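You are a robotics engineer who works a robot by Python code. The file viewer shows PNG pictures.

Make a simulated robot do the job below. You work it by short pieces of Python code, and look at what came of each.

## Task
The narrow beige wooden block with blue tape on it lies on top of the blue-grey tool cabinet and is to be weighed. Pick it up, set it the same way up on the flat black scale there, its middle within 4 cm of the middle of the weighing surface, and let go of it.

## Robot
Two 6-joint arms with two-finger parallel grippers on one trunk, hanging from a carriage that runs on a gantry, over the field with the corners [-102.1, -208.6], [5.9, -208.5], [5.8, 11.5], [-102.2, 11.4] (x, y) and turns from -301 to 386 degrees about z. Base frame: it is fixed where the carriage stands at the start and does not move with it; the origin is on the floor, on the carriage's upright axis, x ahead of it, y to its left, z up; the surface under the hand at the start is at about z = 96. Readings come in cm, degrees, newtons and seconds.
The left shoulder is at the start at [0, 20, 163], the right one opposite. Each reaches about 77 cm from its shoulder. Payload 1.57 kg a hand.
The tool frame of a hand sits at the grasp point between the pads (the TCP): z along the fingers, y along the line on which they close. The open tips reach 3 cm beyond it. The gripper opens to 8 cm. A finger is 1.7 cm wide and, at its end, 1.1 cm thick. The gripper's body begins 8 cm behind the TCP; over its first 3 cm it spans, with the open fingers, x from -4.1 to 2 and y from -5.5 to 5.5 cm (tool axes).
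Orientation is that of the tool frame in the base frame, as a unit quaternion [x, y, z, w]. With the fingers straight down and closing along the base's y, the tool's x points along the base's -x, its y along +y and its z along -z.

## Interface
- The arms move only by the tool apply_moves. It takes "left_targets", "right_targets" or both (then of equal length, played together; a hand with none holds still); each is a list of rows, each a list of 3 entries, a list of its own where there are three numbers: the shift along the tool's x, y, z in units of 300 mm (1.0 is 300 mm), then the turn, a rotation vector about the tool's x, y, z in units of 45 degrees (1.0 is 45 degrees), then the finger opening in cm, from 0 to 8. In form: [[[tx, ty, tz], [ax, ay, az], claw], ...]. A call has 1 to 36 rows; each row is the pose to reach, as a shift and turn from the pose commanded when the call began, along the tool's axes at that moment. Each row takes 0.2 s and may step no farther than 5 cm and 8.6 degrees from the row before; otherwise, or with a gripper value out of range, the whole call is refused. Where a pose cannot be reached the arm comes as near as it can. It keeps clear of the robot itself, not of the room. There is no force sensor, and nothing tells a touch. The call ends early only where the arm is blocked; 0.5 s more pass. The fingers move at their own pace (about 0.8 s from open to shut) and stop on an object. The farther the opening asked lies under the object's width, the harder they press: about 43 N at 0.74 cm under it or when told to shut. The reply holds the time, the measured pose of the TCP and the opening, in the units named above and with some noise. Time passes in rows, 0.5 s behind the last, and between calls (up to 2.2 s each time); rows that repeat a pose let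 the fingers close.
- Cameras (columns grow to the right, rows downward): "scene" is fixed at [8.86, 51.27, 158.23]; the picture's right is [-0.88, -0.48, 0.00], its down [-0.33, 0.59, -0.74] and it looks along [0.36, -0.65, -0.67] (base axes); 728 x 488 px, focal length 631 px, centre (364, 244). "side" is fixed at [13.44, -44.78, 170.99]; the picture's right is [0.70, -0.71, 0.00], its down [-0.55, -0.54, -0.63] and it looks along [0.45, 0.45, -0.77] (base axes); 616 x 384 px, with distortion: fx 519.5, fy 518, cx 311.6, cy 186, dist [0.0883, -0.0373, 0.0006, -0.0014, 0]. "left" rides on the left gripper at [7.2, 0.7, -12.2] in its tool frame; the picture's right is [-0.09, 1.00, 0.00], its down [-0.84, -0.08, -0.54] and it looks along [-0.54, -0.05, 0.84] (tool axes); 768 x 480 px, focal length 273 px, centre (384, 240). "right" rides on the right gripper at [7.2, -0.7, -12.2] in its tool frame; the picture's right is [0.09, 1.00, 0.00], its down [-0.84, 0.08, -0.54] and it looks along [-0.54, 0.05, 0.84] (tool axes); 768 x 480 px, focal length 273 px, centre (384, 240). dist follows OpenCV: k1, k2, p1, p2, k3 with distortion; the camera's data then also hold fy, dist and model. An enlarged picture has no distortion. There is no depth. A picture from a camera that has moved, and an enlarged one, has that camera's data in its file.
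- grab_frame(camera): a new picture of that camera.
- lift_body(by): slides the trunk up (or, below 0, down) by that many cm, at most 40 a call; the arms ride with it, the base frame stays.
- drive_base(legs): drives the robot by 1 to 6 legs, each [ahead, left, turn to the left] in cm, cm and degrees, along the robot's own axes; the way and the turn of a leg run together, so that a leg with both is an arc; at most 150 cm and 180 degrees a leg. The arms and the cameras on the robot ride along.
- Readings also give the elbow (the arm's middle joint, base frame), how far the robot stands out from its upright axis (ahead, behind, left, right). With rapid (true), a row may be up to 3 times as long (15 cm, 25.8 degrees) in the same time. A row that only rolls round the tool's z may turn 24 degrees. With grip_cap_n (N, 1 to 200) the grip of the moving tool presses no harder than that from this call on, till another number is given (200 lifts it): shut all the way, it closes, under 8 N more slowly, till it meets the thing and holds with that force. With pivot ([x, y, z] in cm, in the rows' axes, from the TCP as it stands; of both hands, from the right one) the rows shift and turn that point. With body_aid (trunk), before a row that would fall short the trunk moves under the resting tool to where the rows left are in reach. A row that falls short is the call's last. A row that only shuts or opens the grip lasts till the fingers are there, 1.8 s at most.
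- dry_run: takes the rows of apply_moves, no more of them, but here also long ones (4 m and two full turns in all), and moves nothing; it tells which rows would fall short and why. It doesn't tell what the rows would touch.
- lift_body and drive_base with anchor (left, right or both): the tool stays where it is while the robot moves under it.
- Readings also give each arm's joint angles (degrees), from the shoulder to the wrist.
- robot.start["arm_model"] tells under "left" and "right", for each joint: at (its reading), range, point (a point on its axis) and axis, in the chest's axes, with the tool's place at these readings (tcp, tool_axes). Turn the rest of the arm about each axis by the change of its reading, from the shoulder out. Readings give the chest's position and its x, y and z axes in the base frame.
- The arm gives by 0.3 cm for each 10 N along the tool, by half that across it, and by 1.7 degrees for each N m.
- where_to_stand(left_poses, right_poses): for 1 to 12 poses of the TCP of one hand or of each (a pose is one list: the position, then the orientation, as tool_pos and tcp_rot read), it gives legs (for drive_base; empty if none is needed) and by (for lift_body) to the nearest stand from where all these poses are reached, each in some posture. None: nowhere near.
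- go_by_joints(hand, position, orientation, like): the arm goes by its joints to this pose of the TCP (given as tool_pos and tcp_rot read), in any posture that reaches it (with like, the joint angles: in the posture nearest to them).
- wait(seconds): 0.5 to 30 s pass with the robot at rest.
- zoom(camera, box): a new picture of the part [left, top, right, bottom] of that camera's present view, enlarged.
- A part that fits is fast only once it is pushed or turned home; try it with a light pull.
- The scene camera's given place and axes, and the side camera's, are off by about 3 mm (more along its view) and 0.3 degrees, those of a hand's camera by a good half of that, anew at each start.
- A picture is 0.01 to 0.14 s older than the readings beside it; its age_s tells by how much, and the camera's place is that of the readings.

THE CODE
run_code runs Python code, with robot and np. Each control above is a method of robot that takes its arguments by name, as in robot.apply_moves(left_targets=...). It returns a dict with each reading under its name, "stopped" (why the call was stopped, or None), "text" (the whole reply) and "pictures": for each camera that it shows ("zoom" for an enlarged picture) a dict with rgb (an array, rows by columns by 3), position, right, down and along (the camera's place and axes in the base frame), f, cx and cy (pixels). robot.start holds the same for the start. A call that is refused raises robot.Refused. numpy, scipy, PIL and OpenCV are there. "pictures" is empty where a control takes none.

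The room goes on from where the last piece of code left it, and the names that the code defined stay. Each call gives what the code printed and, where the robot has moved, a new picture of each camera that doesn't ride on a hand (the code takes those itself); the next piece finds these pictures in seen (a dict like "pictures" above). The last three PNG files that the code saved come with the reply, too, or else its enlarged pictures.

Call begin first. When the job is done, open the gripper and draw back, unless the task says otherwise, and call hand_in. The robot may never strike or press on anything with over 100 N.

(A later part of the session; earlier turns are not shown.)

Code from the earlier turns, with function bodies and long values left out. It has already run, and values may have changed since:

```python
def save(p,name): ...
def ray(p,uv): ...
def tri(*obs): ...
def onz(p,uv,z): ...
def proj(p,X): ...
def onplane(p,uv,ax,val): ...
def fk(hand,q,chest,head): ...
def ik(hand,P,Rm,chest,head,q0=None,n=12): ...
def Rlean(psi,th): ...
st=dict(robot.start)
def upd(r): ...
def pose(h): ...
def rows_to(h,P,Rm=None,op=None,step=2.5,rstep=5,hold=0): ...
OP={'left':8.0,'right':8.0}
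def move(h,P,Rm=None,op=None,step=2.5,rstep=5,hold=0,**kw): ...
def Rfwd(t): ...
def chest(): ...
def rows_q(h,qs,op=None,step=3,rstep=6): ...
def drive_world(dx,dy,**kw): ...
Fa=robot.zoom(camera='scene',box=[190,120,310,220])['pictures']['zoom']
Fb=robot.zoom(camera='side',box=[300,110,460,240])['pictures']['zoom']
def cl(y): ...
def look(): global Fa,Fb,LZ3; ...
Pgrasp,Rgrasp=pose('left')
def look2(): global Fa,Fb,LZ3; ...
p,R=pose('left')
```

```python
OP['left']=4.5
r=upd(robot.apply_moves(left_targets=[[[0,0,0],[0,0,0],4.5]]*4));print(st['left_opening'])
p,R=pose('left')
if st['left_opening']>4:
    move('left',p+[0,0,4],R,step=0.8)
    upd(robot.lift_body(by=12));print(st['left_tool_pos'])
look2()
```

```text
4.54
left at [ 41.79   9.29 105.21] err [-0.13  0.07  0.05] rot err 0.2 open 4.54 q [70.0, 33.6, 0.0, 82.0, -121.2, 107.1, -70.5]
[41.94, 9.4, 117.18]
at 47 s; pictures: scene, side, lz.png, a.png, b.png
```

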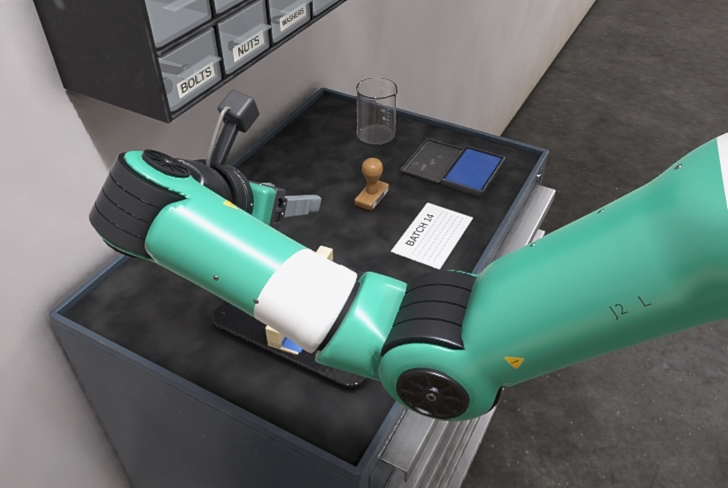

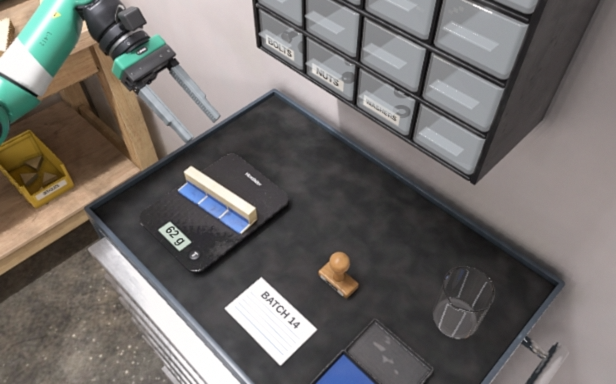

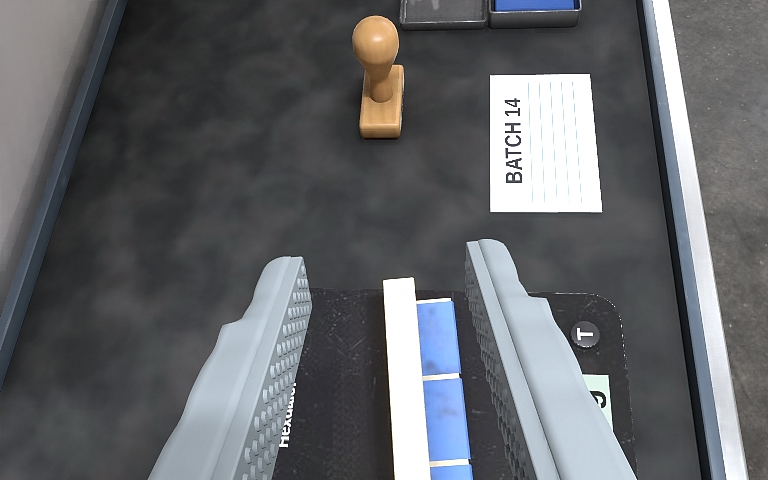

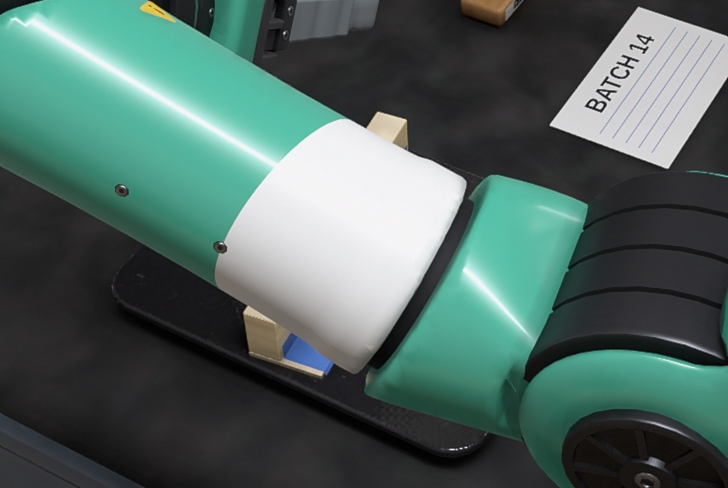

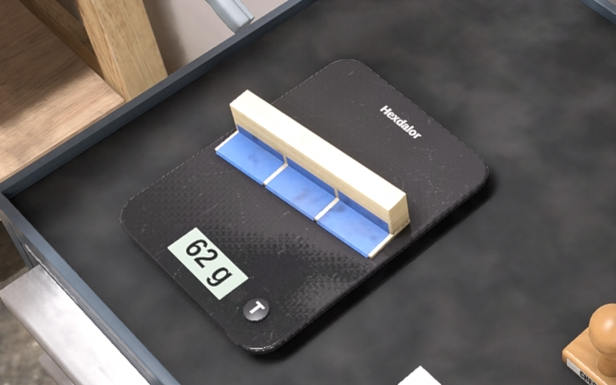

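```python
upd(robot.lift_body(by=14));drive_world(-14,-18)
OP['left']=8
upd(robot.apply_moves(left_targets=[[[0,0,0],[0,0,0],8]]*2))
Fa=robot.zoom(camera='scene',box=[190,200,440,400])['pictures']['zoom'];save(Fa,'a.png')
Fb=robot.zoom(camera='side',box=[125,130,305,285])['pictures']['zoom'];save(Fb,'b.png')
f1=onz(Fb,(216,151),97.72);f2=onz(Fb,(370,256),97.72);b1=onz(Fb,(247,89),100.65);b2=onz(Fb,(406,193),100.65)
mid=(f1+f2+b1+b2)/4;print(f1,f2,b1,b2,'middle',mid,'off',np.linalg.norm(mid[:2]-[41.0,6.4]))
```

```text
base [-32.9, -8.01, -59.6] tcp [28.12, -8.34, 131.18] right [-33.9, -44.78, 111.59]
[38.56 13.78 97.72] [40.45 -1.25 97.72] [ 42.61  14.58 100.65] [ 44.46  -0.78 100.65] middle [41.52  6.58 99.19] off 0.5498869642157993
at 53 s; pictures: scene, side, a.png, b.png
```

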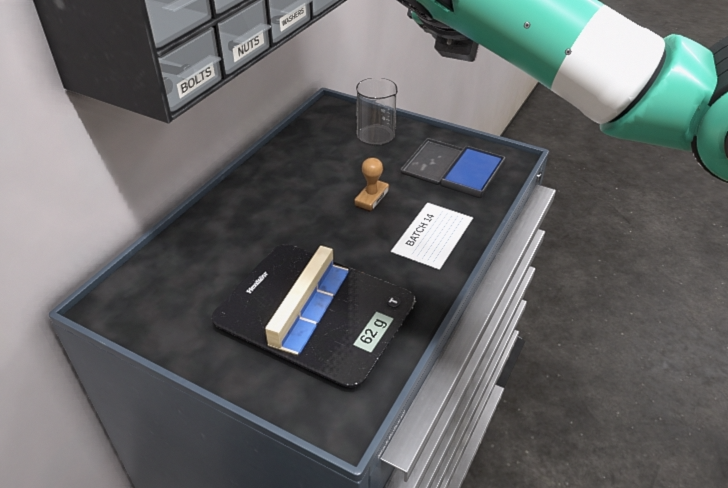

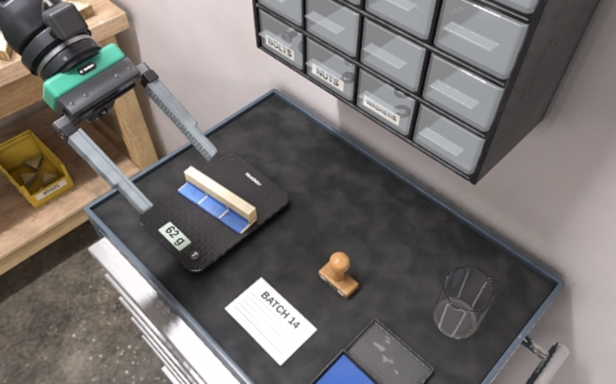

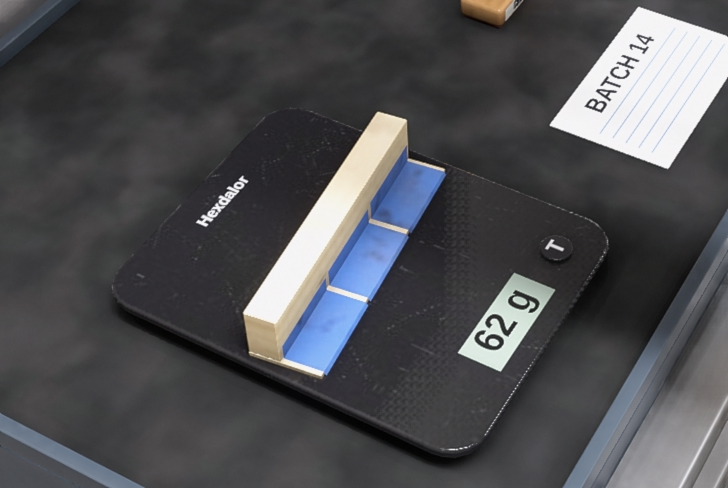

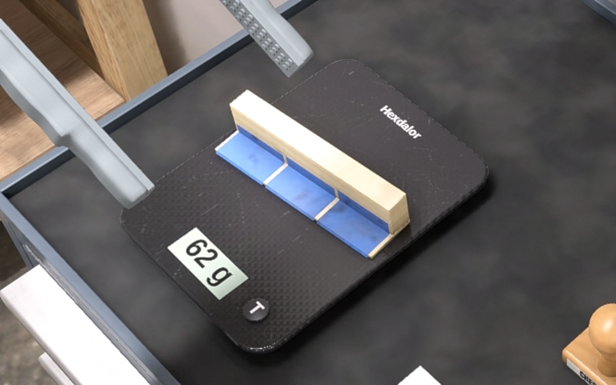

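Request:
hand_in()

```text
Handed in.
```

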